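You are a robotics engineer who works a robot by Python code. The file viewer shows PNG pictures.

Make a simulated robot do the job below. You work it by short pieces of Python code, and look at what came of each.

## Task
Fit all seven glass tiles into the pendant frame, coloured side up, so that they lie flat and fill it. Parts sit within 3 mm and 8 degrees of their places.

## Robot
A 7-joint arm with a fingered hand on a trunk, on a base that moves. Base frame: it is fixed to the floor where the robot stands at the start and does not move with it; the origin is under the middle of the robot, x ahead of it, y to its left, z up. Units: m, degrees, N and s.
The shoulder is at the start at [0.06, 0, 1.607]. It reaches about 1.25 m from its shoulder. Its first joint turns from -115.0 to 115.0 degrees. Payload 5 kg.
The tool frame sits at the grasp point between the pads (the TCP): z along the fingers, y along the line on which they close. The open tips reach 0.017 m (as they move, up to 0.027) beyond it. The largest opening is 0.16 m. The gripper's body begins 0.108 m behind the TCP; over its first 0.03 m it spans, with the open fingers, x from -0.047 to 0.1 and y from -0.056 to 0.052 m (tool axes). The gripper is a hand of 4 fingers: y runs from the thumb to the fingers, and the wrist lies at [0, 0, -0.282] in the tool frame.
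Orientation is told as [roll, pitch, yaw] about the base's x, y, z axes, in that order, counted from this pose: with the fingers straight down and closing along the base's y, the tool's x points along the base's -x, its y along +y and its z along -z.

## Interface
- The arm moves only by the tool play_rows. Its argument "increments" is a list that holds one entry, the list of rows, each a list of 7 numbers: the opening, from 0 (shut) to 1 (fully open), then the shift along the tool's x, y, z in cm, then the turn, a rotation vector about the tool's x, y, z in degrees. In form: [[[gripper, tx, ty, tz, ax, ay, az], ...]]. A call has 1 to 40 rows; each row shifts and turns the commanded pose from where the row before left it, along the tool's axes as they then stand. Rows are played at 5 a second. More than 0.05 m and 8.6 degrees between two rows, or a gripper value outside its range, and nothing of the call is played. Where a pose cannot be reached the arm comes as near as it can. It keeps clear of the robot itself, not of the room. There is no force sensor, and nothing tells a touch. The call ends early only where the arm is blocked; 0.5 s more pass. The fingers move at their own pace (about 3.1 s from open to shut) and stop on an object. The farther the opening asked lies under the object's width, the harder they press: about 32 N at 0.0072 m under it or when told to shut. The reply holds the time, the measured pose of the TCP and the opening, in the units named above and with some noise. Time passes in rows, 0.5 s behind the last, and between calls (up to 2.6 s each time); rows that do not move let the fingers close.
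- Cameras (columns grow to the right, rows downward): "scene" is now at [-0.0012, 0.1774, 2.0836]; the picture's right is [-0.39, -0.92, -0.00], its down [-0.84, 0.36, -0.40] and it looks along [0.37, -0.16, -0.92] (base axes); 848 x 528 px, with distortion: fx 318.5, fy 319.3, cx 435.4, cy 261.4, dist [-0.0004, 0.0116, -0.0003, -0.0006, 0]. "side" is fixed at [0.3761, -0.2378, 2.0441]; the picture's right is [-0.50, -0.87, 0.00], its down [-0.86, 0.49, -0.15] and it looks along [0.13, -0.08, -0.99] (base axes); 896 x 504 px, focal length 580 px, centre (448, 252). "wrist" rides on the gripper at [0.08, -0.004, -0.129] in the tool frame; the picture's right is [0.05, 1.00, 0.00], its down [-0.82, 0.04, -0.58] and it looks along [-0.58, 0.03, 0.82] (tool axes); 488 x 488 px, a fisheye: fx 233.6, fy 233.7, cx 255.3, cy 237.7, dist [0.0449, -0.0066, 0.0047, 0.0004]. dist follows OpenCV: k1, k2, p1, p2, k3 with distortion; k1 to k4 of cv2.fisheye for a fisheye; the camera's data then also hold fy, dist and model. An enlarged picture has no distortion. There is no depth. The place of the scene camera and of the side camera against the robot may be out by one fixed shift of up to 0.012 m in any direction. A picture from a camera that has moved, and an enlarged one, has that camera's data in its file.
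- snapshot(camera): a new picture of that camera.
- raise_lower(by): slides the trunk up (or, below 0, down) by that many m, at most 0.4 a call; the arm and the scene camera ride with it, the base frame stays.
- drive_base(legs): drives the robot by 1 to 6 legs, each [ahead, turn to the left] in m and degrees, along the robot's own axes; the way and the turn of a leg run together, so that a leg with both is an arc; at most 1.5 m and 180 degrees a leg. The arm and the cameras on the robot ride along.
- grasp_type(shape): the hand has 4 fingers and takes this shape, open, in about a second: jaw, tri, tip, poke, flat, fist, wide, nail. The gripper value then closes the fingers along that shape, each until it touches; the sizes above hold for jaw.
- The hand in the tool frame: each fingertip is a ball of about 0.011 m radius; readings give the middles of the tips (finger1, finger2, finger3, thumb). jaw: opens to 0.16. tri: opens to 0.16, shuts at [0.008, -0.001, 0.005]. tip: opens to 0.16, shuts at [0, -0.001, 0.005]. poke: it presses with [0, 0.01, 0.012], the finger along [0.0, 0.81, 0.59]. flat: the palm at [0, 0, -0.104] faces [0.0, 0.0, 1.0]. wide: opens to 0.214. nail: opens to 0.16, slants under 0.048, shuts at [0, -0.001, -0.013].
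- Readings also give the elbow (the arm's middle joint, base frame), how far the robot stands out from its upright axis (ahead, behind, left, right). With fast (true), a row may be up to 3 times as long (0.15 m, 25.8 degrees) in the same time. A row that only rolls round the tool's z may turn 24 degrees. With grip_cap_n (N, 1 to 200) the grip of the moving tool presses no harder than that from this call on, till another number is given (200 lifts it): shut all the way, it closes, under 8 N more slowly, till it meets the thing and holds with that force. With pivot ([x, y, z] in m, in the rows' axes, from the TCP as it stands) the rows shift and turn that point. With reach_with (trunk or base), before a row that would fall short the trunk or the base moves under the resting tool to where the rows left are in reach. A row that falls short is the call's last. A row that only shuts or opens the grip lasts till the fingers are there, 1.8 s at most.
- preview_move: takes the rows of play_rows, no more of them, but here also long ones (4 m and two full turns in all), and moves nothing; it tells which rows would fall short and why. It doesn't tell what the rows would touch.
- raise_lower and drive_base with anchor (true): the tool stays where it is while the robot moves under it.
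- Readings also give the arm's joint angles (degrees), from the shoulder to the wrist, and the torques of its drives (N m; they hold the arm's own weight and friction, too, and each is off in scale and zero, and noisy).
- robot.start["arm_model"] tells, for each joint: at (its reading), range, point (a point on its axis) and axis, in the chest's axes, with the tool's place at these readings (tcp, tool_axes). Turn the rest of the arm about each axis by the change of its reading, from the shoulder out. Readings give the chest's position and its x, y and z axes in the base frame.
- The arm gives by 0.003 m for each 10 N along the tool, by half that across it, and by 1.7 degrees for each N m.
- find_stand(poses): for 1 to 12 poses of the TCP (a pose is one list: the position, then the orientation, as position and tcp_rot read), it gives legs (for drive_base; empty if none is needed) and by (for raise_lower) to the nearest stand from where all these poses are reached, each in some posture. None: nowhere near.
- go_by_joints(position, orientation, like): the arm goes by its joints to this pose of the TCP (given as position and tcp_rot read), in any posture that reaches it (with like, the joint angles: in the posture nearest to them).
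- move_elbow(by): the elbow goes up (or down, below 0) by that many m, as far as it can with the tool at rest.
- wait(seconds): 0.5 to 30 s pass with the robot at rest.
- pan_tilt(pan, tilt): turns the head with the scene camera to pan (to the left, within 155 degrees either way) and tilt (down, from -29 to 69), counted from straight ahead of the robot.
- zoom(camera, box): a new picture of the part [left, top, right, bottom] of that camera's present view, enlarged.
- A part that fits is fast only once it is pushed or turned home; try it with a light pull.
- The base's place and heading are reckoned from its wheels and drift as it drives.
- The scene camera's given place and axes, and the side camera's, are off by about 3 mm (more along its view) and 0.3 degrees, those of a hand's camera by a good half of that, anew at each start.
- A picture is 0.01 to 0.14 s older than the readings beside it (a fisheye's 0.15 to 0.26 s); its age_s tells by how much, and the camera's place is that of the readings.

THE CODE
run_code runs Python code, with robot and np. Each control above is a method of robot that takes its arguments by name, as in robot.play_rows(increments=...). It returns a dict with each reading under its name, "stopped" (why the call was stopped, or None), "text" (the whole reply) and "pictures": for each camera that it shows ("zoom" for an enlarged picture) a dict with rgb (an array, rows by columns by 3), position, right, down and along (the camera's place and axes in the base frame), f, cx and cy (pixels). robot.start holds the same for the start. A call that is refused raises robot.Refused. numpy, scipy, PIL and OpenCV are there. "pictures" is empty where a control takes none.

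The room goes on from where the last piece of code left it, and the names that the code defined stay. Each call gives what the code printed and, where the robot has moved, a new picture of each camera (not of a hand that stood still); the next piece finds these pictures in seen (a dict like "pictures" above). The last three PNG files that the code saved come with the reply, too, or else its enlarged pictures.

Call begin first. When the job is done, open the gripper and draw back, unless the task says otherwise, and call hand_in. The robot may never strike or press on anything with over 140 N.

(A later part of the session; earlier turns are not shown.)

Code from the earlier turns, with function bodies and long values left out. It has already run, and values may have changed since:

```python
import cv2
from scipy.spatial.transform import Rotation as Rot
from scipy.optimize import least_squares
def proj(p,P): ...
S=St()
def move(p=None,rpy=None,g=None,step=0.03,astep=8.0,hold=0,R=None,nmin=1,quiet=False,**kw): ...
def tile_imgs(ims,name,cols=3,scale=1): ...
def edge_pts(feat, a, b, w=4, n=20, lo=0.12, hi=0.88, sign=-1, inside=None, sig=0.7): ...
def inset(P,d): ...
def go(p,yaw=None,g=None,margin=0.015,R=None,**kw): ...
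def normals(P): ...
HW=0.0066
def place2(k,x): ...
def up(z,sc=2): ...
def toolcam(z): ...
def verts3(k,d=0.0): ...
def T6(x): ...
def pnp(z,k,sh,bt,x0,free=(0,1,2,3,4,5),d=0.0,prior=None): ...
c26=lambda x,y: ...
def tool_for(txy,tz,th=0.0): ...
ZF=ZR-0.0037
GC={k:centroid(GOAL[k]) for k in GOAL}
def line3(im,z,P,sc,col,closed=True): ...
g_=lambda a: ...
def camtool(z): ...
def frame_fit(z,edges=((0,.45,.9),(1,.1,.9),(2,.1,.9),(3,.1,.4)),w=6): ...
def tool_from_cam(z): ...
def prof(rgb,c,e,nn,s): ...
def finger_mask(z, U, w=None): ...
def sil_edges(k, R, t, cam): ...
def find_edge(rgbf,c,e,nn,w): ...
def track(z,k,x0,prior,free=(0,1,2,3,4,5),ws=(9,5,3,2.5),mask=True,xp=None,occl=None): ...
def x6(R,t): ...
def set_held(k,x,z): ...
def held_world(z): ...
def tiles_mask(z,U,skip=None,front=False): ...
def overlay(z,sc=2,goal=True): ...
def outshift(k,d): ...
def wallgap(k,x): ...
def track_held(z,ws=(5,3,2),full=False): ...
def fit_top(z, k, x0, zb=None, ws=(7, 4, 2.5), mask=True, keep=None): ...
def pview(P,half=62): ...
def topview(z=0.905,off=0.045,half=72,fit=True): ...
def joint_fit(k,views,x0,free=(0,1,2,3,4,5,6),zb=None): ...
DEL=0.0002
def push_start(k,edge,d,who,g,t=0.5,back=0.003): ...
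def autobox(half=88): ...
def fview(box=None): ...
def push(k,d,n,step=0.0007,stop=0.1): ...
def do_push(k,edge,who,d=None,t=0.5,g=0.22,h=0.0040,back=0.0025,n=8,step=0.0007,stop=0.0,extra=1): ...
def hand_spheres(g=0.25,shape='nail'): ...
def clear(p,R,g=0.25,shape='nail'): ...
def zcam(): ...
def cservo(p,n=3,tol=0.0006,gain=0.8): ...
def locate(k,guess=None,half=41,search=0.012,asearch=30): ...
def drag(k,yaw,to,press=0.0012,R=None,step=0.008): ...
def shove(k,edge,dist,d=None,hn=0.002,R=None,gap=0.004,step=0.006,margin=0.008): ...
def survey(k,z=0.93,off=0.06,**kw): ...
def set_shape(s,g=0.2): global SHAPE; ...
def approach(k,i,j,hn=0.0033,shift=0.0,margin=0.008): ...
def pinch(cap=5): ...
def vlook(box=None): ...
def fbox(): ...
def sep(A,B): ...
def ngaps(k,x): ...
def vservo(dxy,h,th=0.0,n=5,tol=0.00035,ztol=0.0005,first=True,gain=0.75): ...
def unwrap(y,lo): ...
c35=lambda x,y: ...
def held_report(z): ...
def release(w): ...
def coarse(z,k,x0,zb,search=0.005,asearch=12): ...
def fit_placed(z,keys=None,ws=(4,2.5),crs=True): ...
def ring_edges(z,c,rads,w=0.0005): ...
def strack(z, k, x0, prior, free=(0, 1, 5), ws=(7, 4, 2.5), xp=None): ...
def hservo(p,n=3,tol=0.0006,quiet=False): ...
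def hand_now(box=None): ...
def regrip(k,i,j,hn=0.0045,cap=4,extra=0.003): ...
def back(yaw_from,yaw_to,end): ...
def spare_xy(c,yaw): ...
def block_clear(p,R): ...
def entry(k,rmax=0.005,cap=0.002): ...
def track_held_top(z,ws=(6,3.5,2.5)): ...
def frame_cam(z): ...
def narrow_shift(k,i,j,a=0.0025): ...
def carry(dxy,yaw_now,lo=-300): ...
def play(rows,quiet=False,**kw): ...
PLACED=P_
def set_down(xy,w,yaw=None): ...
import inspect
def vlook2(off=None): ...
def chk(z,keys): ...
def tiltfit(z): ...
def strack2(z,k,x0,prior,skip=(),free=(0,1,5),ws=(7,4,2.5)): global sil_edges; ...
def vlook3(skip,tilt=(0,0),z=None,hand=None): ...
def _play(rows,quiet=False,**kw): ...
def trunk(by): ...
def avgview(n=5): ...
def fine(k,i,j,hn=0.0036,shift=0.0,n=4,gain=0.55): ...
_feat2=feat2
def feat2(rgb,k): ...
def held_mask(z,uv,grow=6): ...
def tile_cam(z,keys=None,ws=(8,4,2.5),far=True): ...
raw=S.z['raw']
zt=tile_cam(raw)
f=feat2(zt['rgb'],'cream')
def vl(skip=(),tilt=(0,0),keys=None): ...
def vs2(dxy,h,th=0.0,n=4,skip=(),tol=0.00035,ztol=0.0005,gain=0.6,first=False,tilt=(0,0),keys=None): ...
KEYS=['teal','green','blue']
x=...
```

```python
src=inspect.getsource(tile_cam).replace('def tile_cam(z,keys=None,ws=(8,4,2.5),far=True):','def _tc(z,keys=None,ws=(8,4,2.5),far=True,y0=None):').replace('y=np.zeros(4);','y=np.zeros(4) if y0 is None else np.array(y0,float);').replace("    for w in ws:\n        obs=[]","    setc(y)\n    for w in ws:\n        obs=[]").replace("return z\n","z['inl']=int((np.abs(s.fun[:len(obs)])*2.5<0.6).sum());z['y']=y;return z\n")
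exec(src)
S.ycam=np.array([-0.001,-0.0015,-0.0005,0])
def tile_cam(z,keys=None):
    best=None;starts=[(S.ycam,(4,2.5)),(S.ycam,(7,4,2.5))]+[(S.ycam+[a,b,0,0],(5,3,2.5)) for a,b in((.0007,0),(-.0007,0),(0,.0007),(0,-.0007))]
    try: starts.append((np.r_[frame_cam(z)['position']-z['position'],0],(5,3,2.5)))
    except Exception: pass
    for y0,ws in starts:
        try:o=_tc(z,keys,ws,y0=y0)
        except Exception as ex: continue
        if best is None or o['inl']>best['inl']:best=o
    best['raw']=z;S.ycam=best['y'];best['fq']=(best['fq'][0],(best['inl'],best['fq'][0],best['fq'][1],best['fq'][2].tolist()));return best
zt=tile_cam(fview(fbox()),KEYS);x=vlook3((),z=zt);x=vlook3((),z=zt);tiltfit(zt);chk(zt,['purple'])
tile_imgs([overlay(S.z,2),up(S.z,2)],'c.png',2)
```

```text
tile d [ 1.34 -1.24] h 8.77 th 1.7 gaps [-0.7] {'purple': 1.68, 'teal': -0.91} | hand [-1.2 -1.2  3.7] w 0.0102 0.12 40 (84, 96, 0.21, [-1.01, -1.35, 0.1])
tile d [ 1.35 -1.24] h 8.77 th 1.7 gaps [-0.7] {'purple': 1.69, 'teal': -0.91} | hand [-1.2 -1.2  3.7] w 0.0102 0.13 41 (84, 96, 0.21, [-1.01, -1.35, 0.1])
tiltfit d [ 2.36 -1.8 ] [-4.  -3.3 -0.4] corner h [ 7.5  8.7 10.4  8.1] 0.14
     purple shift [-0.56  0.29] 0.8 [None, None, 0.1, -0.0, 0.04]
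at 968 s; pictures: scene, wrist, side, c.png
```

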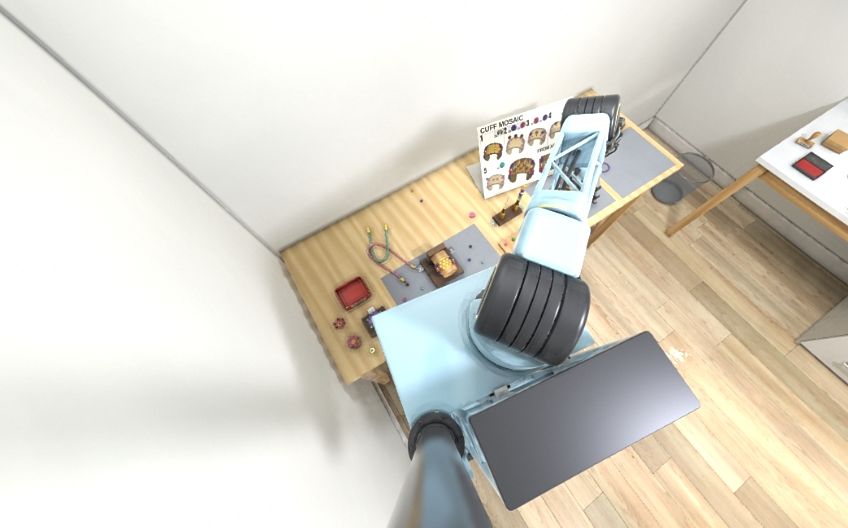

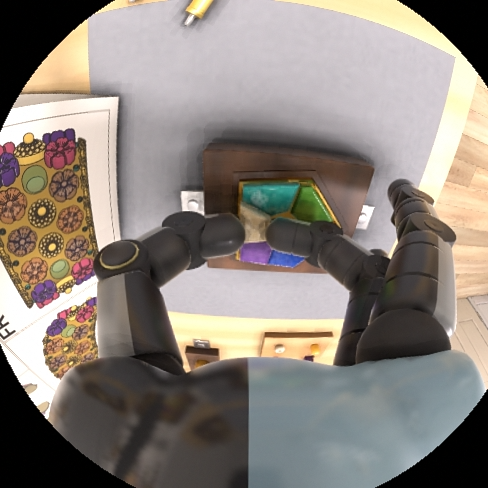

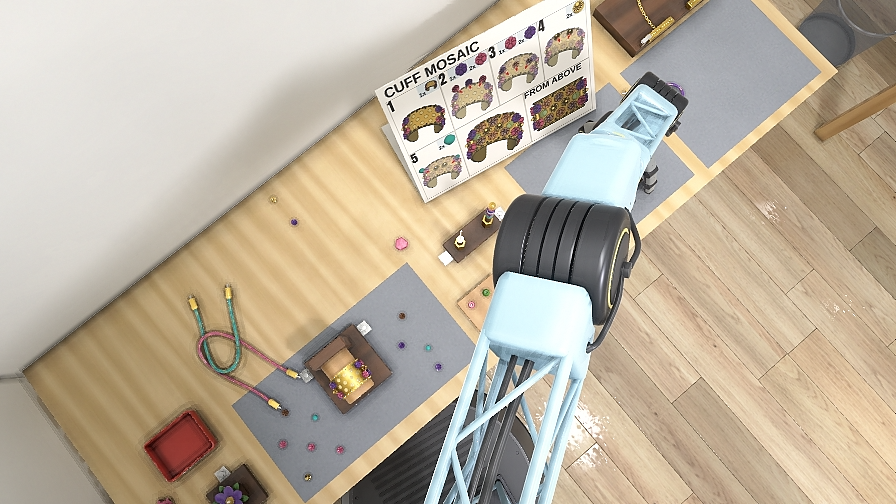

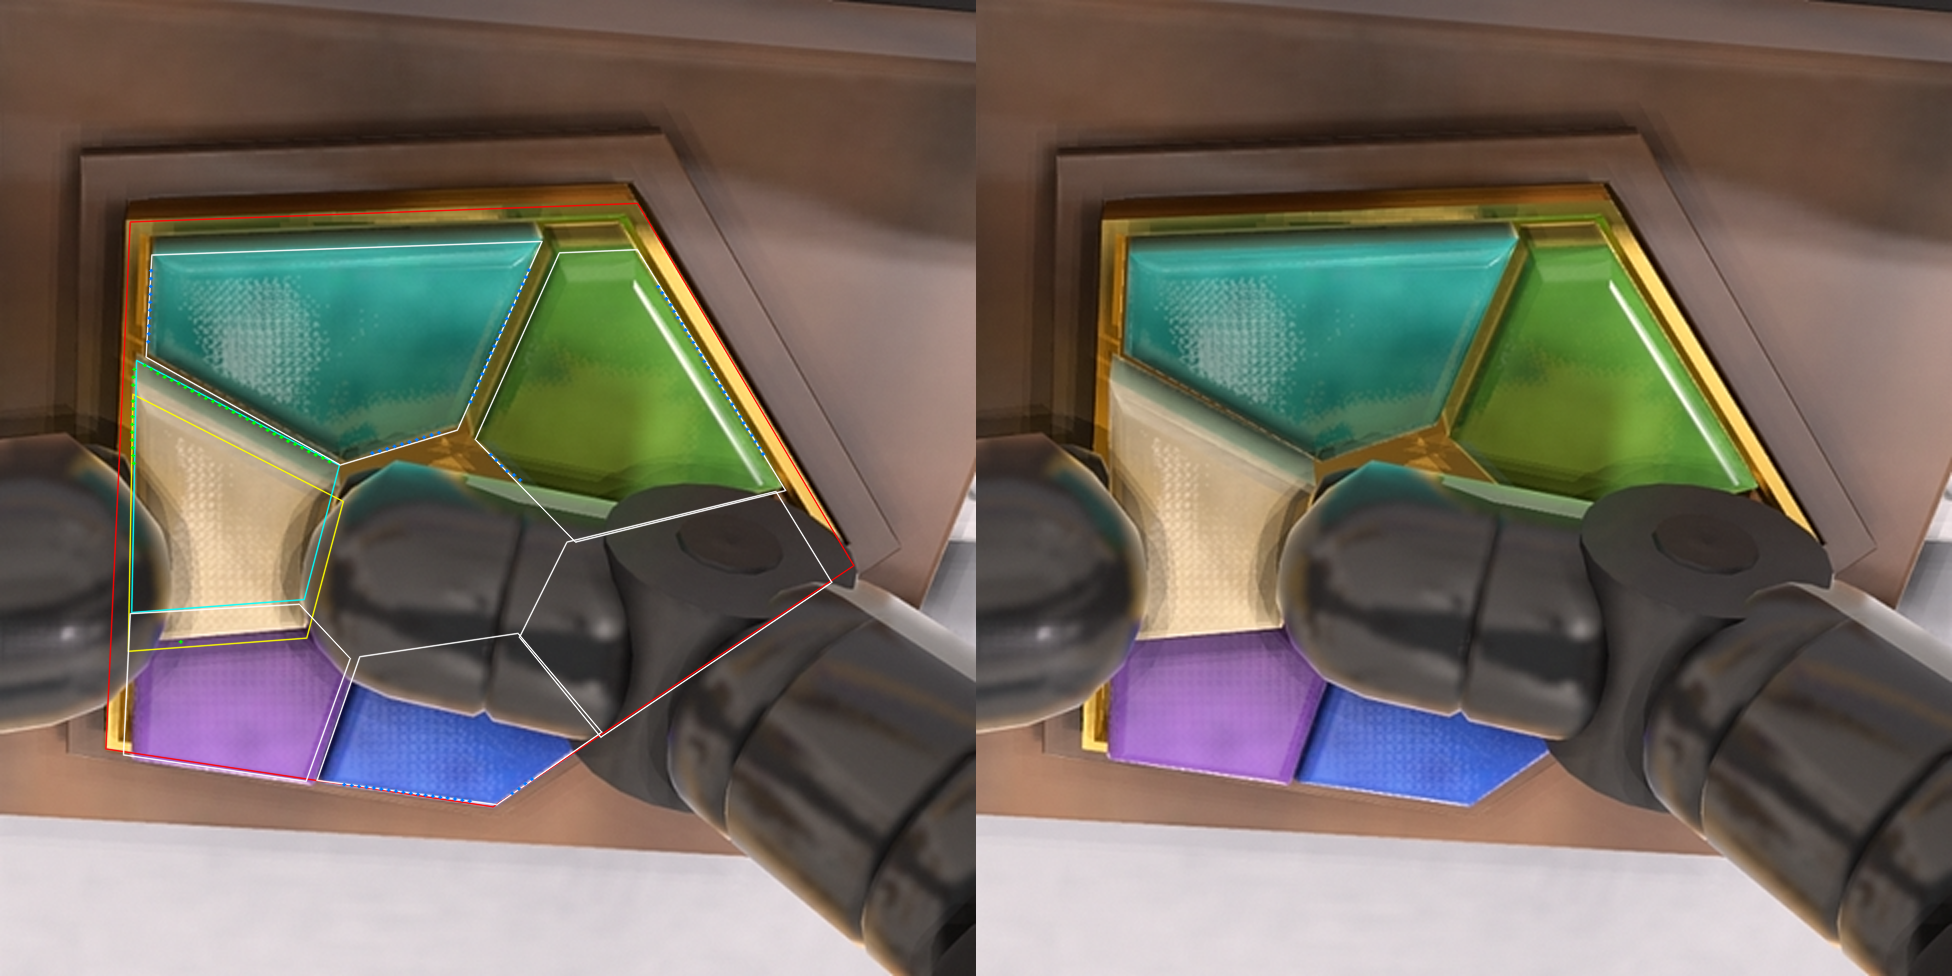

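```python
S.held=(S.held[0],S.held[1],np.array([-0.0002,-0.0013,0.0037]))
x=vlook3((1,),z=zt)
x=vs2(np.array([0.0022,0.0002]),0.0088,n=3,skip=(1,),keys=KEYS)
tile_imgs([overlay(S.z,2),up(S.z,2)],'c.png',2)
```

```text
tile d [ 1.44 -2.4 ] h 8.77 th 2.1 gaps [-0.73] {'purple': 2.73, 'teal': -2.04} | hand [-0.  -1.1  3.7] w 0.0102 0.05 21 (84, 96, 0.21, [-1.01, -1.35, 0.1])
tile d [ 2.13 -0.7 ] h 8.33 th 0.6 gaps [-1.29] {'purple': 1.6, 'teal': -0.03} | hand [-0.1 -0.9  3.7] w 0.0102 0.04 21 (93, 101, 0.25, [-1.14, -0.89, 0.8])
tile d [2.04 0.18] h 9.24 th 0.2 gaps [-1.22] {'purple': 0.78, 'teal': 0.84} | hand [ 0.1 -0.9  3.7] w 0.0102 0.09 21 (116, 136, 0.39, [-0.77, -1.18, 1.5])
at 970 s; pictures: scene, wrist, side, c.png
```

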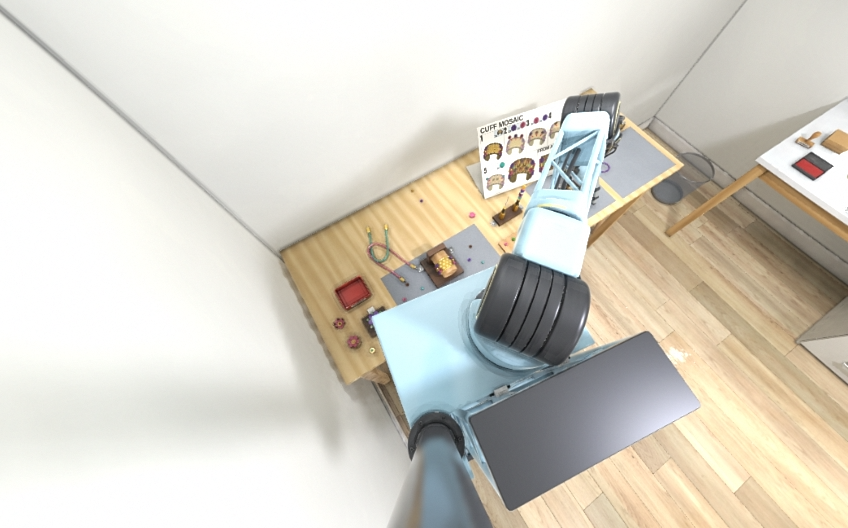

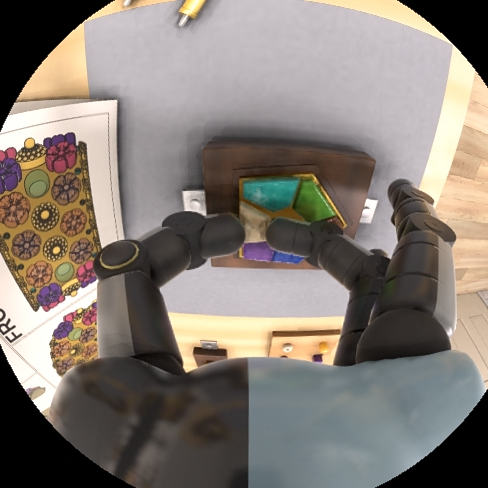

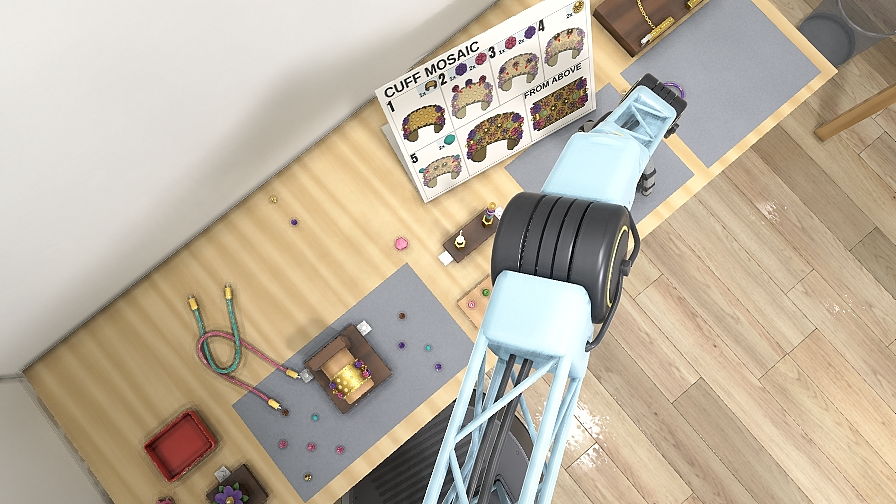

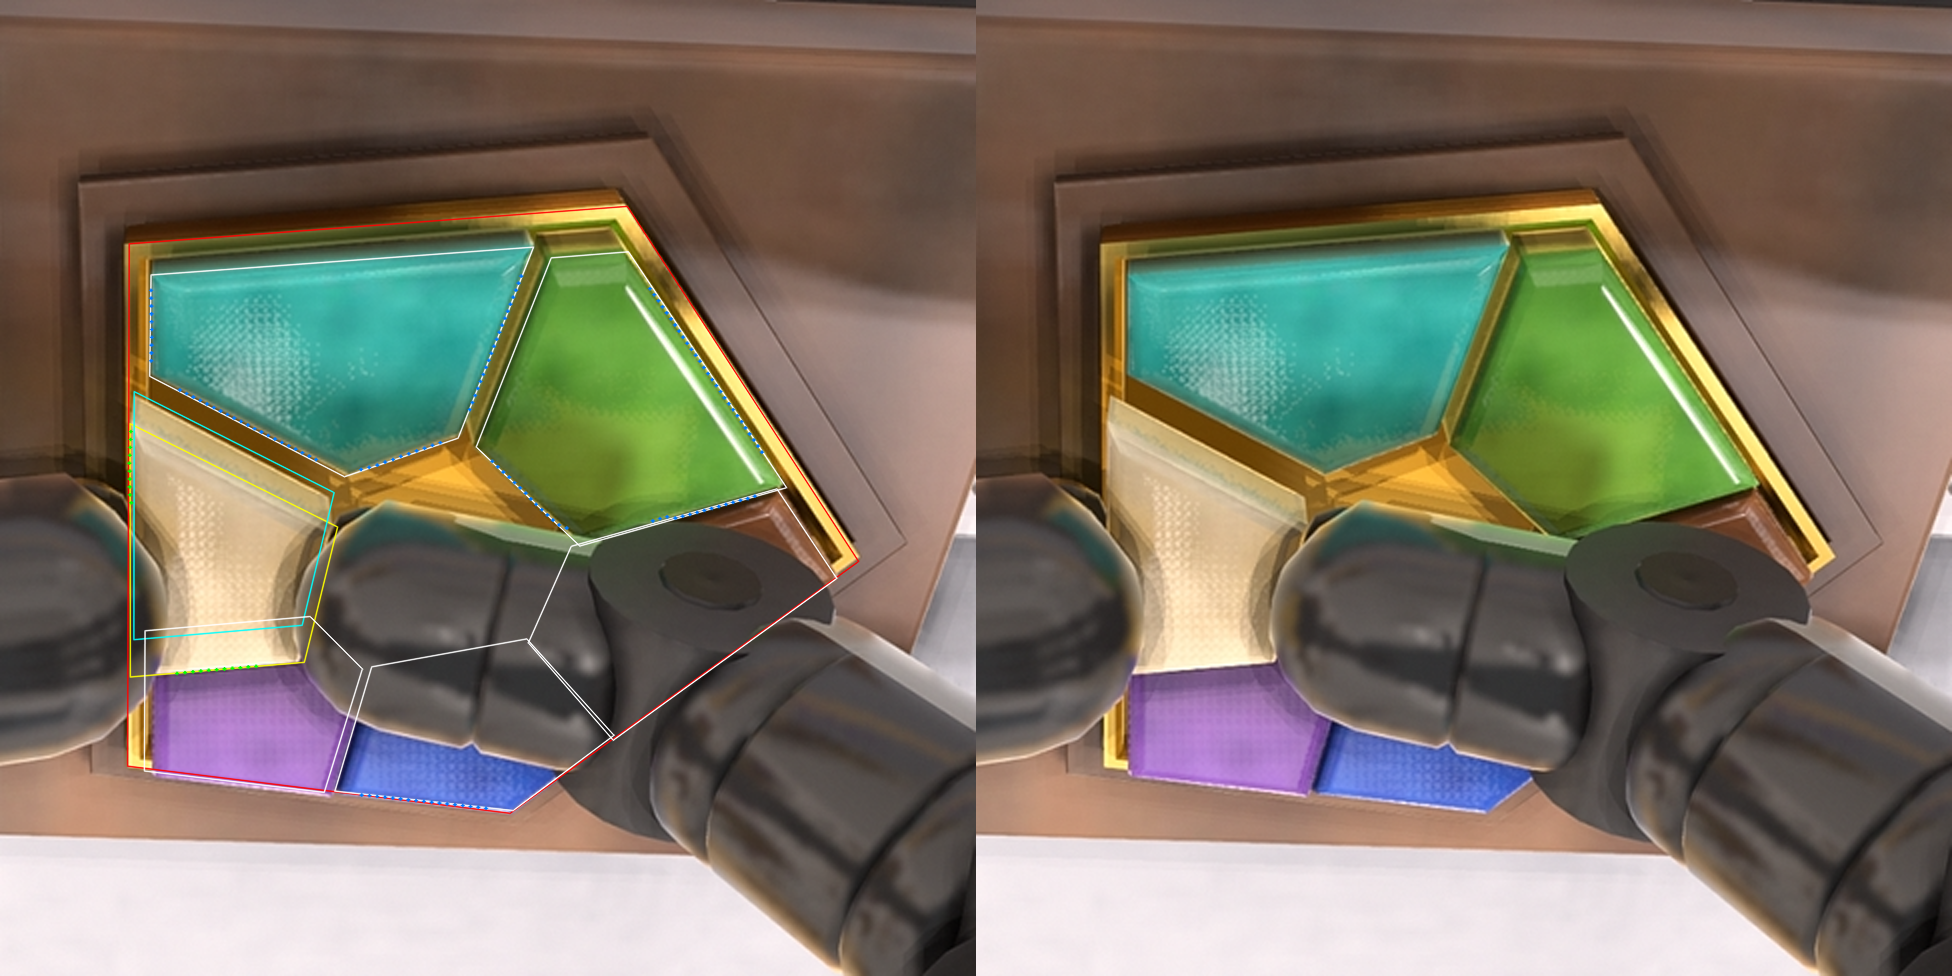

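```python
ims=[]
for i in range(6):
    g=ngaps('cream',x);h=x[2]-ZF
    if h<0.0056: break
    ey=(g['purple']-g['teal'])/2*1e-3;ex=GC['cream'][0]+0.0021-x[0]
    dz=-min(0.0015,h-0.0049) if min(g.values())>0.1 else 0
    move(S.p+[0.3*ex,0.5*ey,dz],hold=1,quiet=True);x=vl(skip=(1,),keys=KEYS)
tile_imgs([overlay(S.z,2),up(S.z,2)],'c.png',2)
```

```text
tile d [1.88 0.18] h 6.95 th 0.4 gaps [-1.11] {'purple': 0.73, 'teal': 0.76} | hand [-0.  -0.8  3.7] w 0.0102 0.03 20 (93, 102, 0.16, [-1.98, -1.64, 0.61])
tile d [2.42 0.3 ] h 6.31 th 0.4 gaps [-1.67] {'purple': 0.78, 'teal': 1.04} | hand [ 0.2 -0.9  3.7] w 0.0102 0.05 21 (110, 125, 0.4, [-0.21, -0.63, 1.13])
tile d [1.35 0.34] h 4.53 th 0.5 gaps [-0.64] {'purple': 0.39, 'teal': 0.74} | hand [ 0.2 -0.7  3.7] w 0.0102 0.1 21 (79, 100, 0.32, [-1.0, -3.0, 0.55])
at 973 s; pictures: scene, wrist, side, c.png
```

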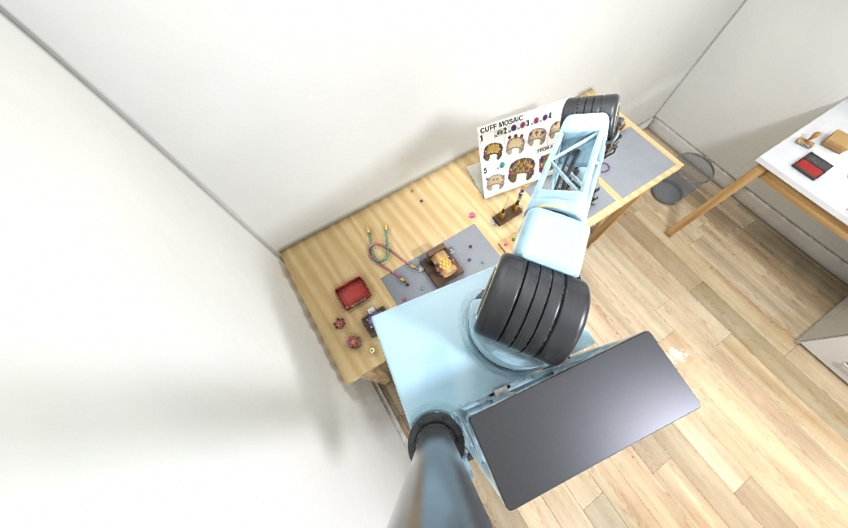

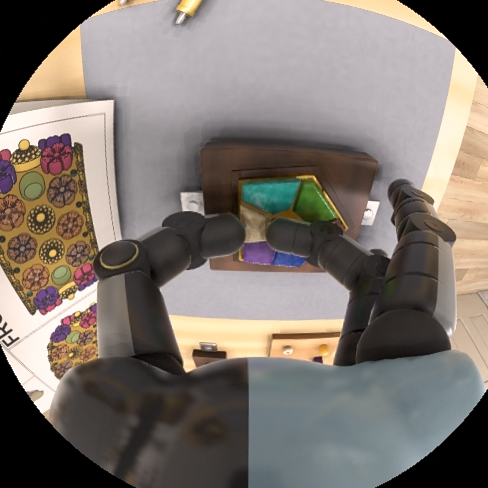

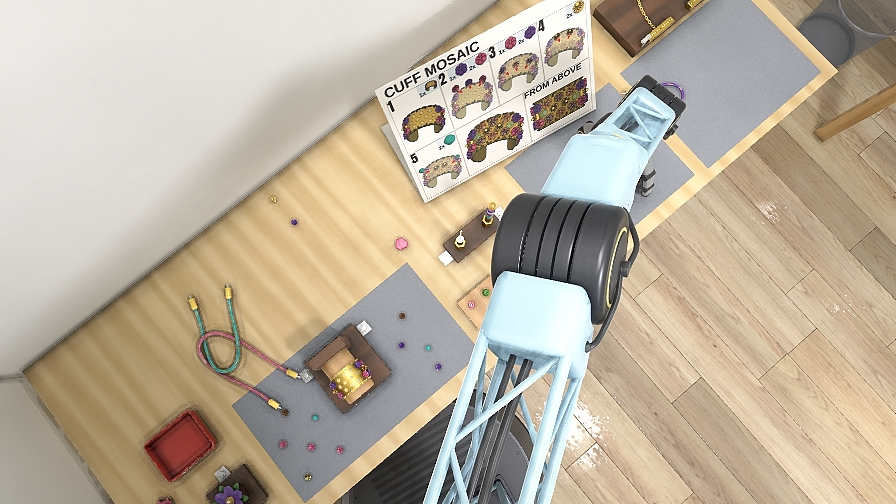

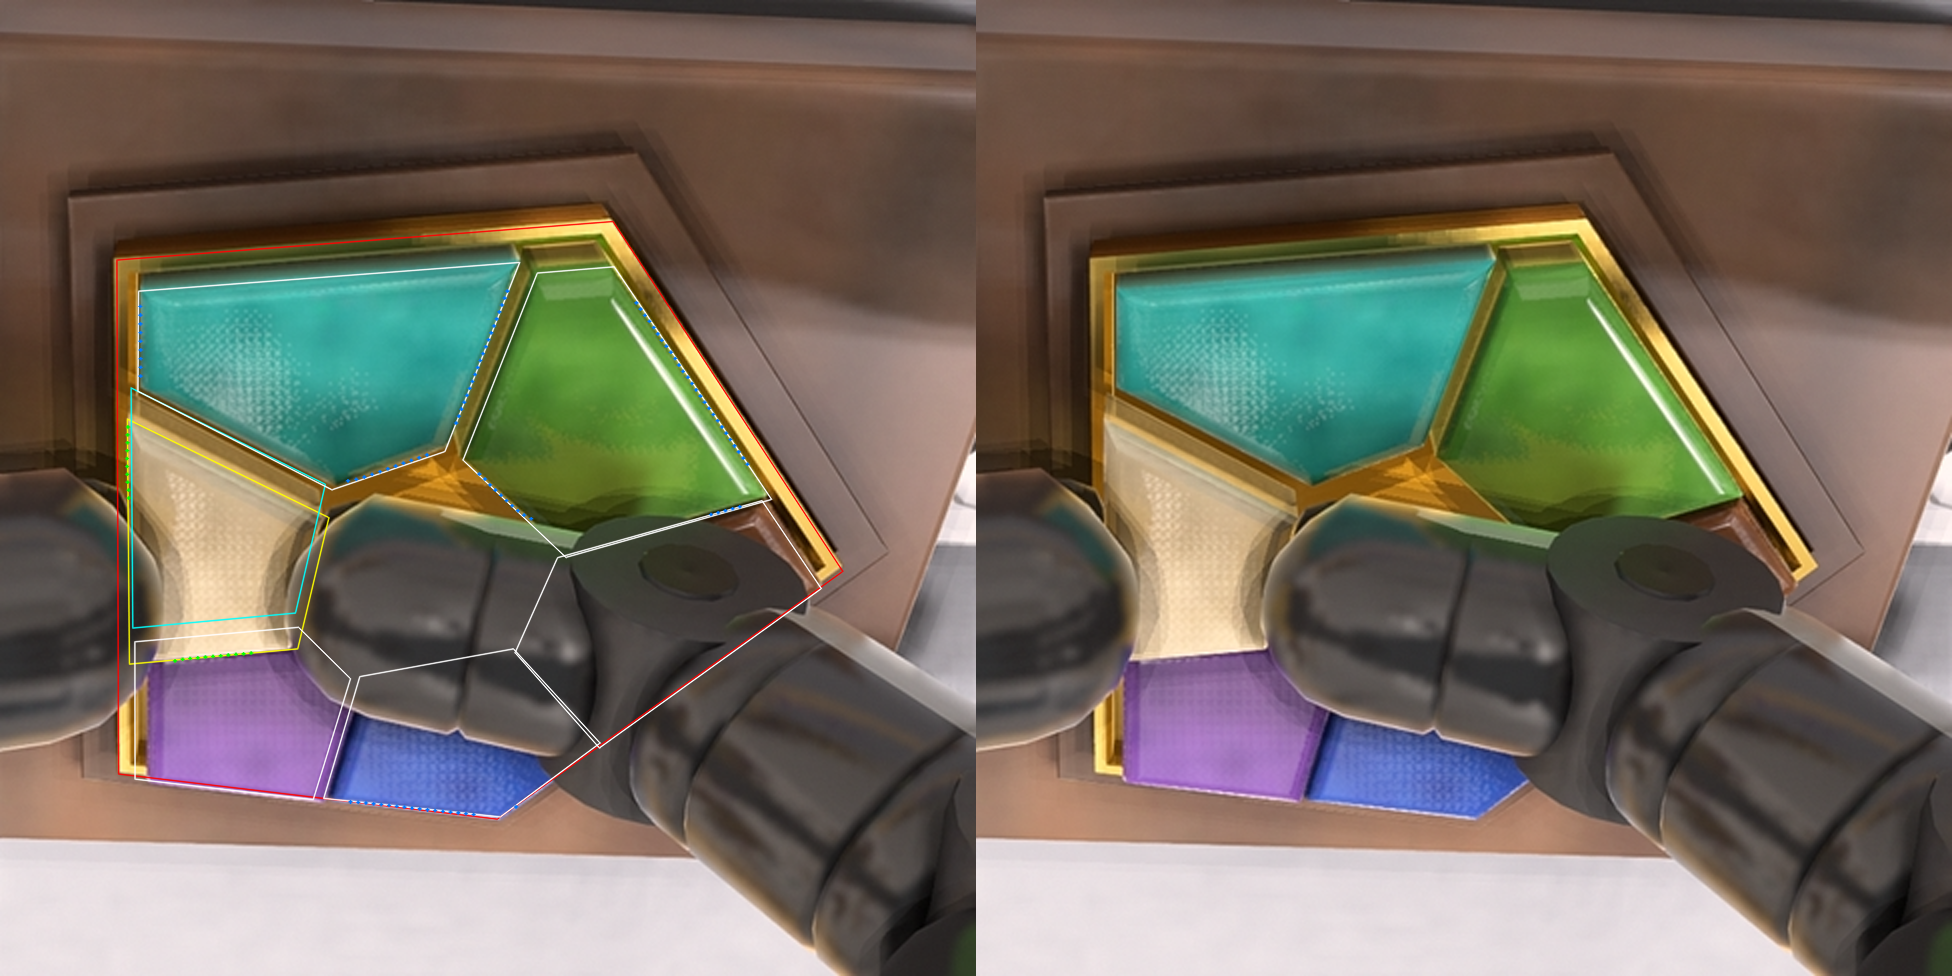

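```python
for i in range(7):
    g=ngaps('cream',x);h=x[2]-ZF;wg=wallgap('cream',x)[0]
    if h<0.0013: break
    ex=(wg-0.45)*1e-3;ey=(0.0001-(x[1]-GC['cream'][1]))
    dz=-min(0.0014,h-0.0006) if wg>0.0 else 0
    move(S.p+[0.6*ex,0.4*ey,dz],hold=1,quiet=True);x=vl(skip=(1,),keys=KEYS)
tile_imgs([overlay(S.z,2),up(S.z,2)],'c.png',2)
```

```text
tile d [ 0.92 -0.11] h 3.54 th 0.1 gaps [-0.04] {'purple': 0.7, 'teal': 0.23} | hand [ 0.5 -0.7  3.7] w 0.0101 0.06 21 (77, 99, 0.25, [-1.07, -1.33, 0.31])
tile d [ 0.94 -0.22] h 4.09 th 0.0 gaps [-0.01] {'purple': 0.8, 'teal': 0.14} | hand [ 0.4 -0.8  3.7] w 0.0101 0.05 21 (75, 103, 0.22, [0.42, -0.46, 0.83])
tile d [ 0.14 -0.45] h 5.21 th 0.3 gaps [0.72] {'purple': 0.79, 'teal': -0.35} | hand [ 0.6 -0.6  3.7] w 0.0101 0.06 20 (95, 104, 0.16, [-1.07, -1.07, 1.29])
tile d [ 1.18 -0.49] h 3.25 th 0.1 gaps [-0.23] {'purple': 1.14, 'teal': -0.05} | hand [ 0.5 -0.6  3.7] w 0.0101 0.06 21 (87, 92, 0.13, [-1.98, 0.07, 0.63])
tile d [ 1.18 -0.5 ] h 3.27 th 0.2 gaps [-0.24] {'purple': 1.16, 'teal': -0.07} | hand [ 0.5 -0.7  3.7] w 0.0101 0.05 21 (79, 93, 0.12, [-1.98, 0.06, 0.55])
tile d [ 0.43 -0.64] h 3.05 th 0.3 gaps [0.47] {'purple': 1.07, 'teal': -0.45} | hand [ 0.7 -0.6  3.7] w 0.0101 0.08 21 (80, 95, 0.16, [-1.49, -0.45, 0.86])
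tile d [ 0.29 -0.64] h 1.85 th 0.3 gaps [0.63] {'purple': 1.02, 'teal': -0.47} | hand [ 0.4 -0.4  3.7] w 0.0097 0.06 20 (80, 89, 0.09, [-1.0, -0.89, 0.36])
at 981 s; pictures: scene, wrist, side, c.png
```

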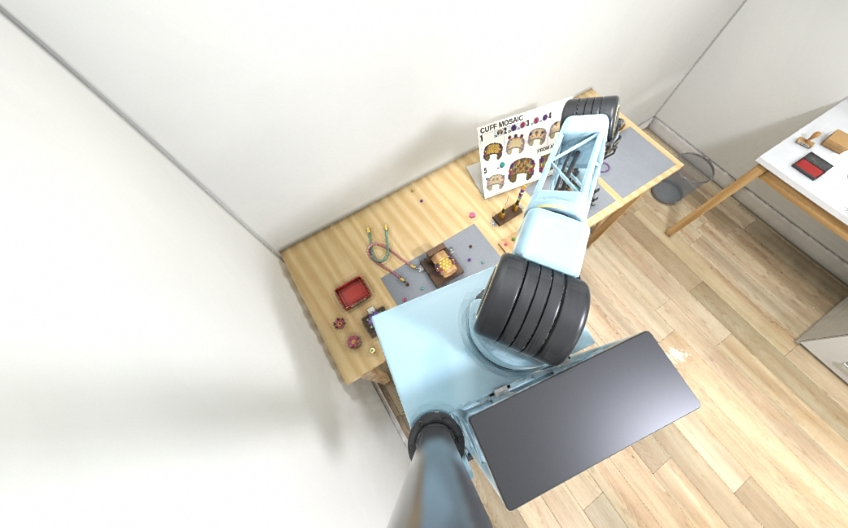

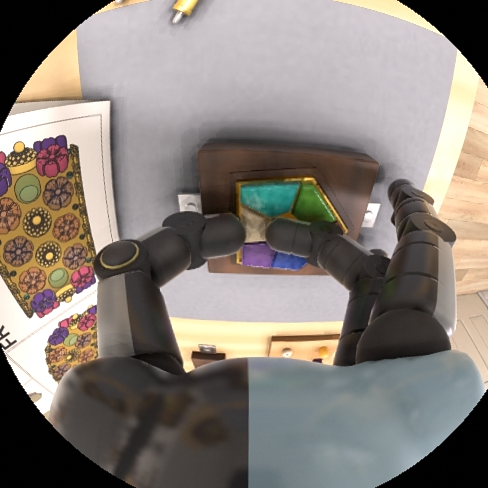

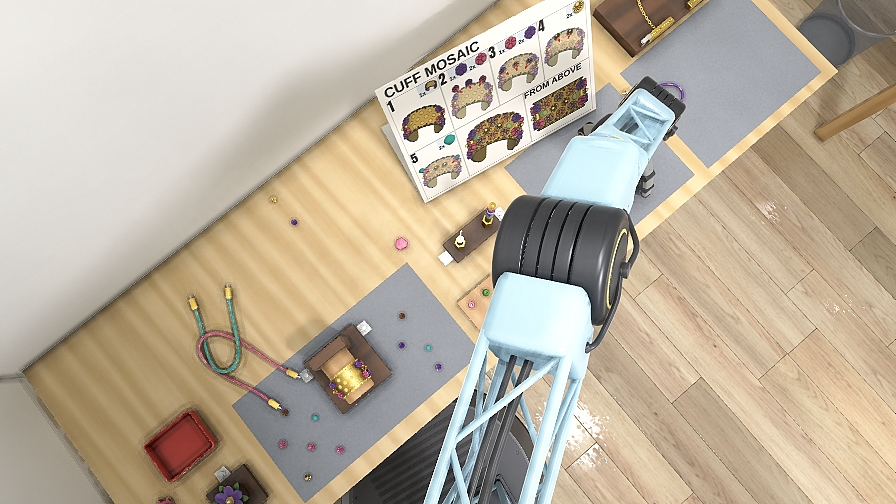

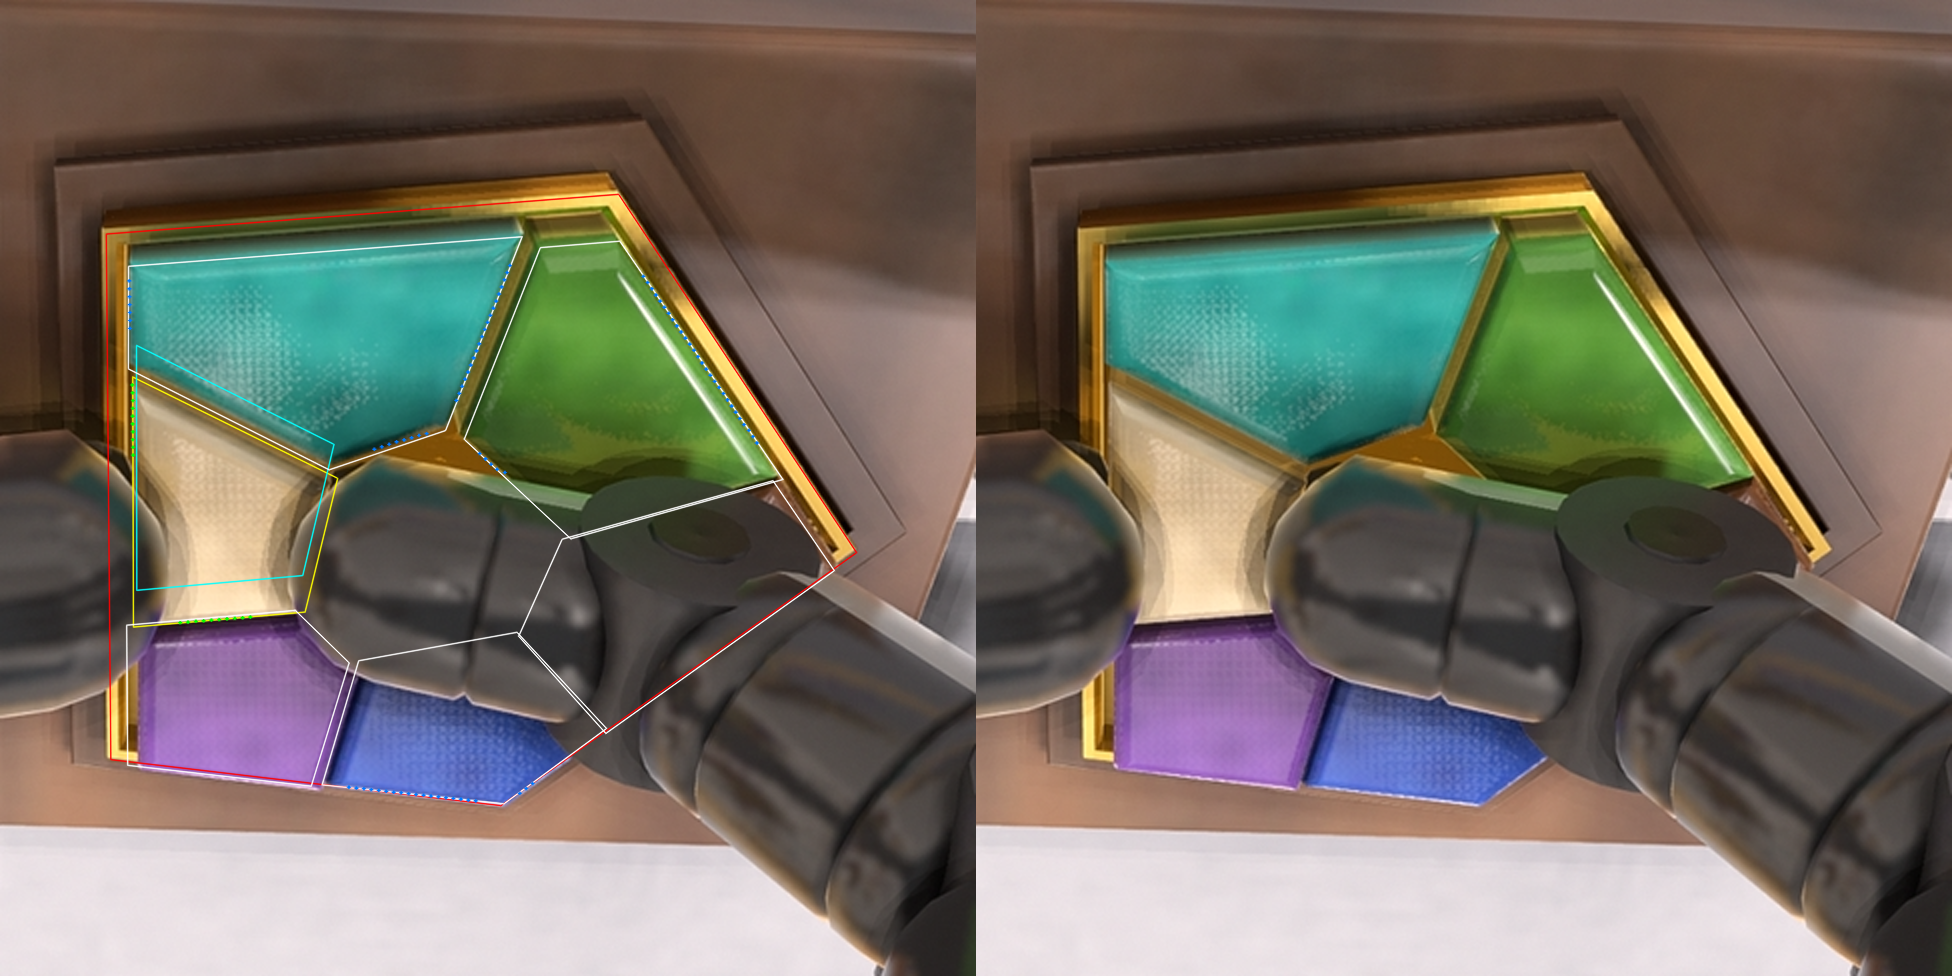

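```python
move(S.p+[0.0002,0.0002,-0.0008],hold=1,quiet=True);x=vl(skip=(1,),keys=KEYS)
release(0.0186)
keep={k:v.copy() for k,v in PLACED.items()}
z=topview(0.905,0.03);views=[z];tile_imgs([overlay(z,2),up(z,2)],'c.png',2)
```

```text
tile d [-0.04  0.29] h 1.1 th 0.3 gaps [0.77] {'purple': 0.04, 'teal': 0.3} | hand [ 0.6 -0.4  3.7] w 0.0099 0.05 20 (85, 95, 0.1, [-1.71, -1.32, 0.79])
g 0.13499999999999998 w 0.0226 [[0.0304, 0.1233, -0.0128], [0.0003, 0.0219, -0.0121], [-0.0302, 0.1215, -0.0128], [-0.0001, -0.0232, -0.0129]] t 983.7
(array([ 0, 43, 42, 15,  0, 51]), 0.02, array([-0.69, -2.25, -0.68]), 3.82)
purple d [-0.78  0.88] th 0.3 gaps [1.45, -0.09] {'blue': -0.59, 'cream': 0.51} [0.11, -0.07, 0.04, -0.03, None]
green d [-1.25 -0.3 ] th 0.1 gaps [-0.19, 0.94] {'brown': -0.01, 'teal': 1.81} [0.04, 0.11, 0.07, 0.11, 0.08]
brown d [-1.19 -0.31] th -0.1 gaps [-0.0, -0.13] {'green': -0.33, 'blue': 0.28} [0.38, -0.03, 0.04, None, -0.0]
blue d [-1.18 -0.04] th 0.8 gaps [0.67, -0.18] {'purple': 0.1, 'brown': -0.22} [-0.07, 0.11, -0.09, -0.01, 0.07]
teal d [ 0.34 -0.91] th -0.3 gaps [-0.18, 0.68] {'green': 1.23, 'cream': 0.68} [-0.04, -0.11, 0.02, -0.03, 0.26]
cream d [-0.07  1.71] th -0.2 gaps [0.62] {'purple': -0.9, 'teal': 2.08} [0.08, -0.01, 0.02, -0.64]
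at 987 s; pictures: scene, wrist, side, c.png
```

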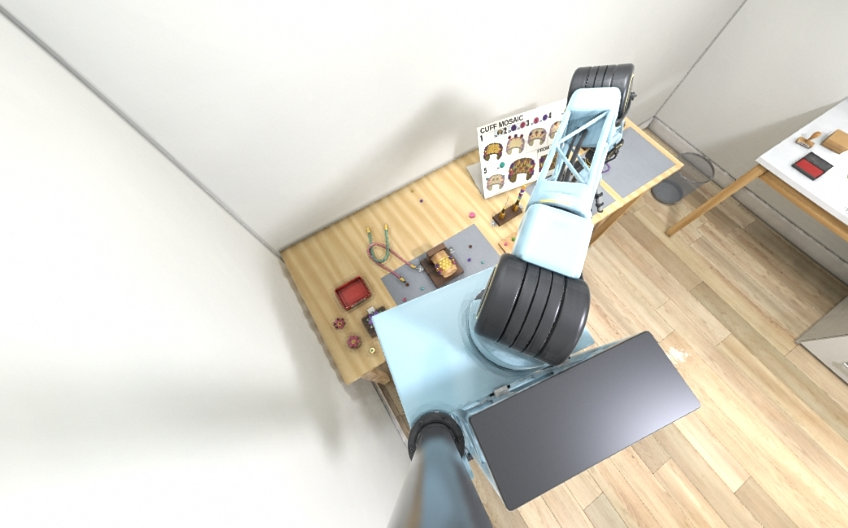

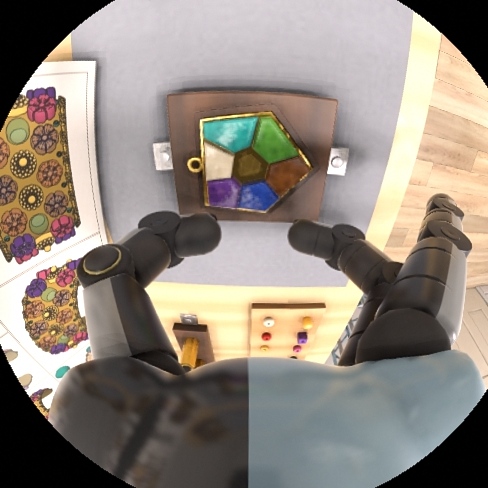

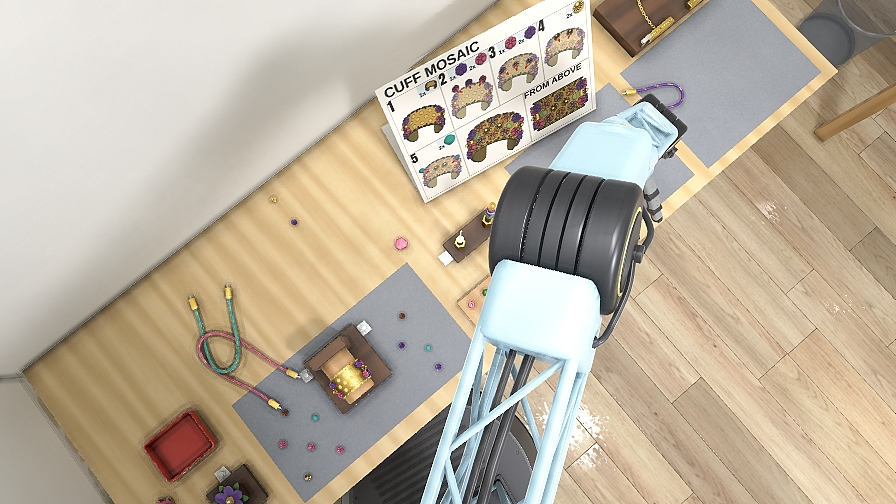

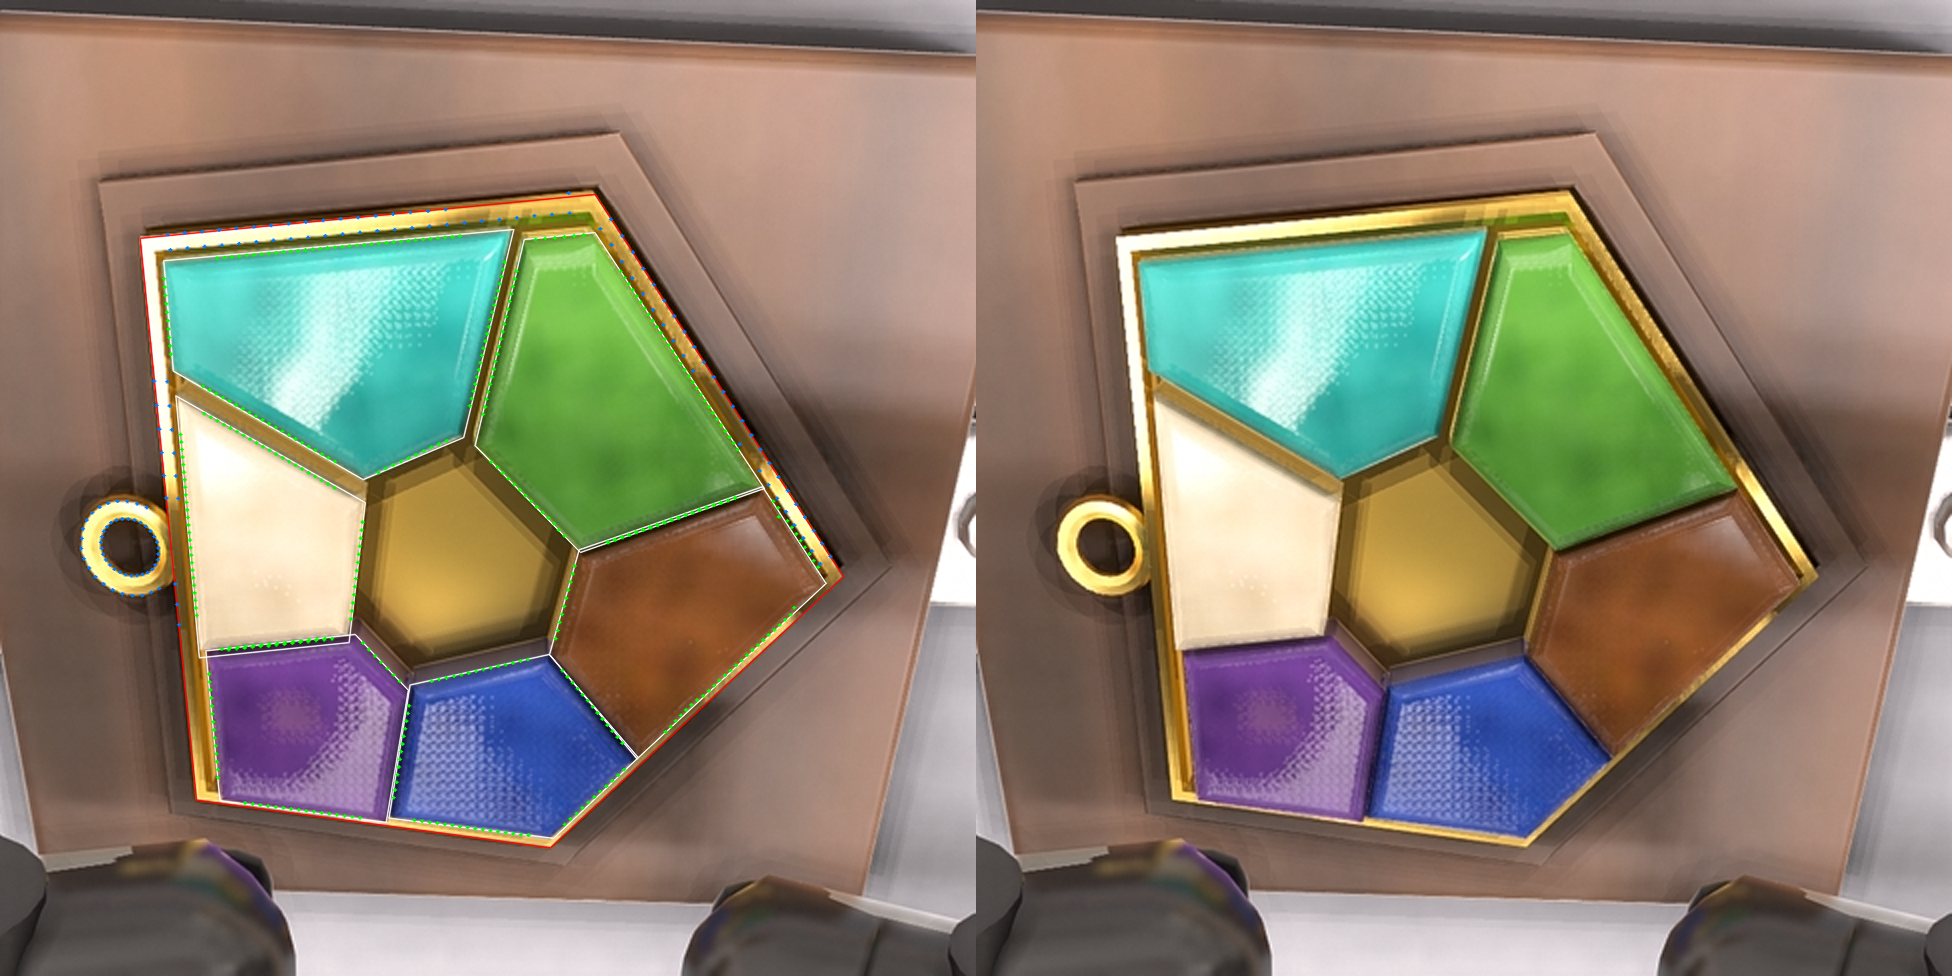

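```python
PLACED['cream']=np.r_[GC['cream']+[-0.0001,0.0009],ZF,0,0,0]
keep={k:v.copy() for k,v in PLACED.items()}
ims=[]
for yw in(-205,-150):
    go([0.49,-0.69,0.93],yw,quiet=True);z=topview(0.905,0.03,fit=False);views.append(z)
for k in PLACED: PLACED[k]=joint_fit(k,views,keep[k],free=(0,1,5))[:6]
def pinkroom():
    best=(-9,)
    for th in np.radians(np.arange(-4,4.1,1)):
        for dx in np.arange(-.002,.002,.0001):
            for dy in np.arange(-.002,.002,.0001):
                P=place2('pink',np.r_[GC['pink']+[dx,dy],th]);m=[((P-a)@n).min() for a,n in HOLE]
                if min(m)>best[0]:best=(min(m),np.array([dx,dy]),th,np.array(m))
    print('pink best d',best[1]*1e3,'th',np.degrees(best[2]),'gaps',dict(zip(HK,(best[3]*1e3).round(2))));return best[1],best[2]
def hole():
    global HOLE,HK,HE
    HOLE=[];HK=[];HE={}
    for k in PLACED:
        if k=='pink':continue
        P=inset(place2(k,PLACED[k][[0,1,5]]),-DEL);N=normals(P);M=(P+np.roll(P,-1,0))/2;i=np.argmin(np.linalg.norm(M-GC['pink'],axis=1));HOLE.append((P[i]+N[i]*DEL,N[i]));HK.append(k);HE[k]=int(i)
hole();print(HE,DEL);pinkroom()
for z in views[1:]: z.pop('obs',None)
tile_imgs([overlay(views[1],2),overlay(views[2],2)],'c.png',2)
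```

```text
(array([ 0,  0, 41, 46, 24, 51]), 0.02, array([-0.38, -0.45,  0.45]), 3.79)
(array([ 0,  0,  6, 47, 48, 51]), 0.02, array([ 0.39, -0.62,  0.33]), 3.79)
purple d [-0.78  0.95] h 0.0 tilt [0. 0.] th -0.0 delta 0.1 gaps [1.48, -0.12] rms 0.1
green d [-1.22 -0.31] h 0.0 tilt [0. 0.] th 0.1 delta 0.1 gaps [-0.16, 0.93] rms 0.07
brown d [-1.15 -0.18] h 0.0 tilt [0. 0.] th 0.1 delta 0.1 gaps [-0.05, -0.01] rms 0.13
blue d [-1.29 -0.  ] h 0.0 tilt [0. 0.] th 0.8 delta 0.1 gaps [0.64, -0.29] rms 0.15
teal d [ 0.43 -0.94] h 0.0 tilt [0. 0.] th -0.4 delta 0.1 gaps [-0.26, 0.59] rms 0.09
cream d [0.18 1.11] h 0.0 tilt [0. 0.] th 0.2 delta 0.1 gaps [0.46] rms 0.45
{'purple': 0, 'green': 2, 'brown': 2, 'blue': 4, 'teal': 1, 'cream': 0} 0.0002
pink best d [-0.3 -0.3] th 0.0 gaps {'purple': np.float64(0.42), 'green': np.float64(0.23), 'brown': np.float64(0.57), 'blue': np.float64(0.31), 'teal': np.float64(0.61), 'cream': np.float64(0.24)}
at 994 s; pictures: scene, wrist, side, c.png
```

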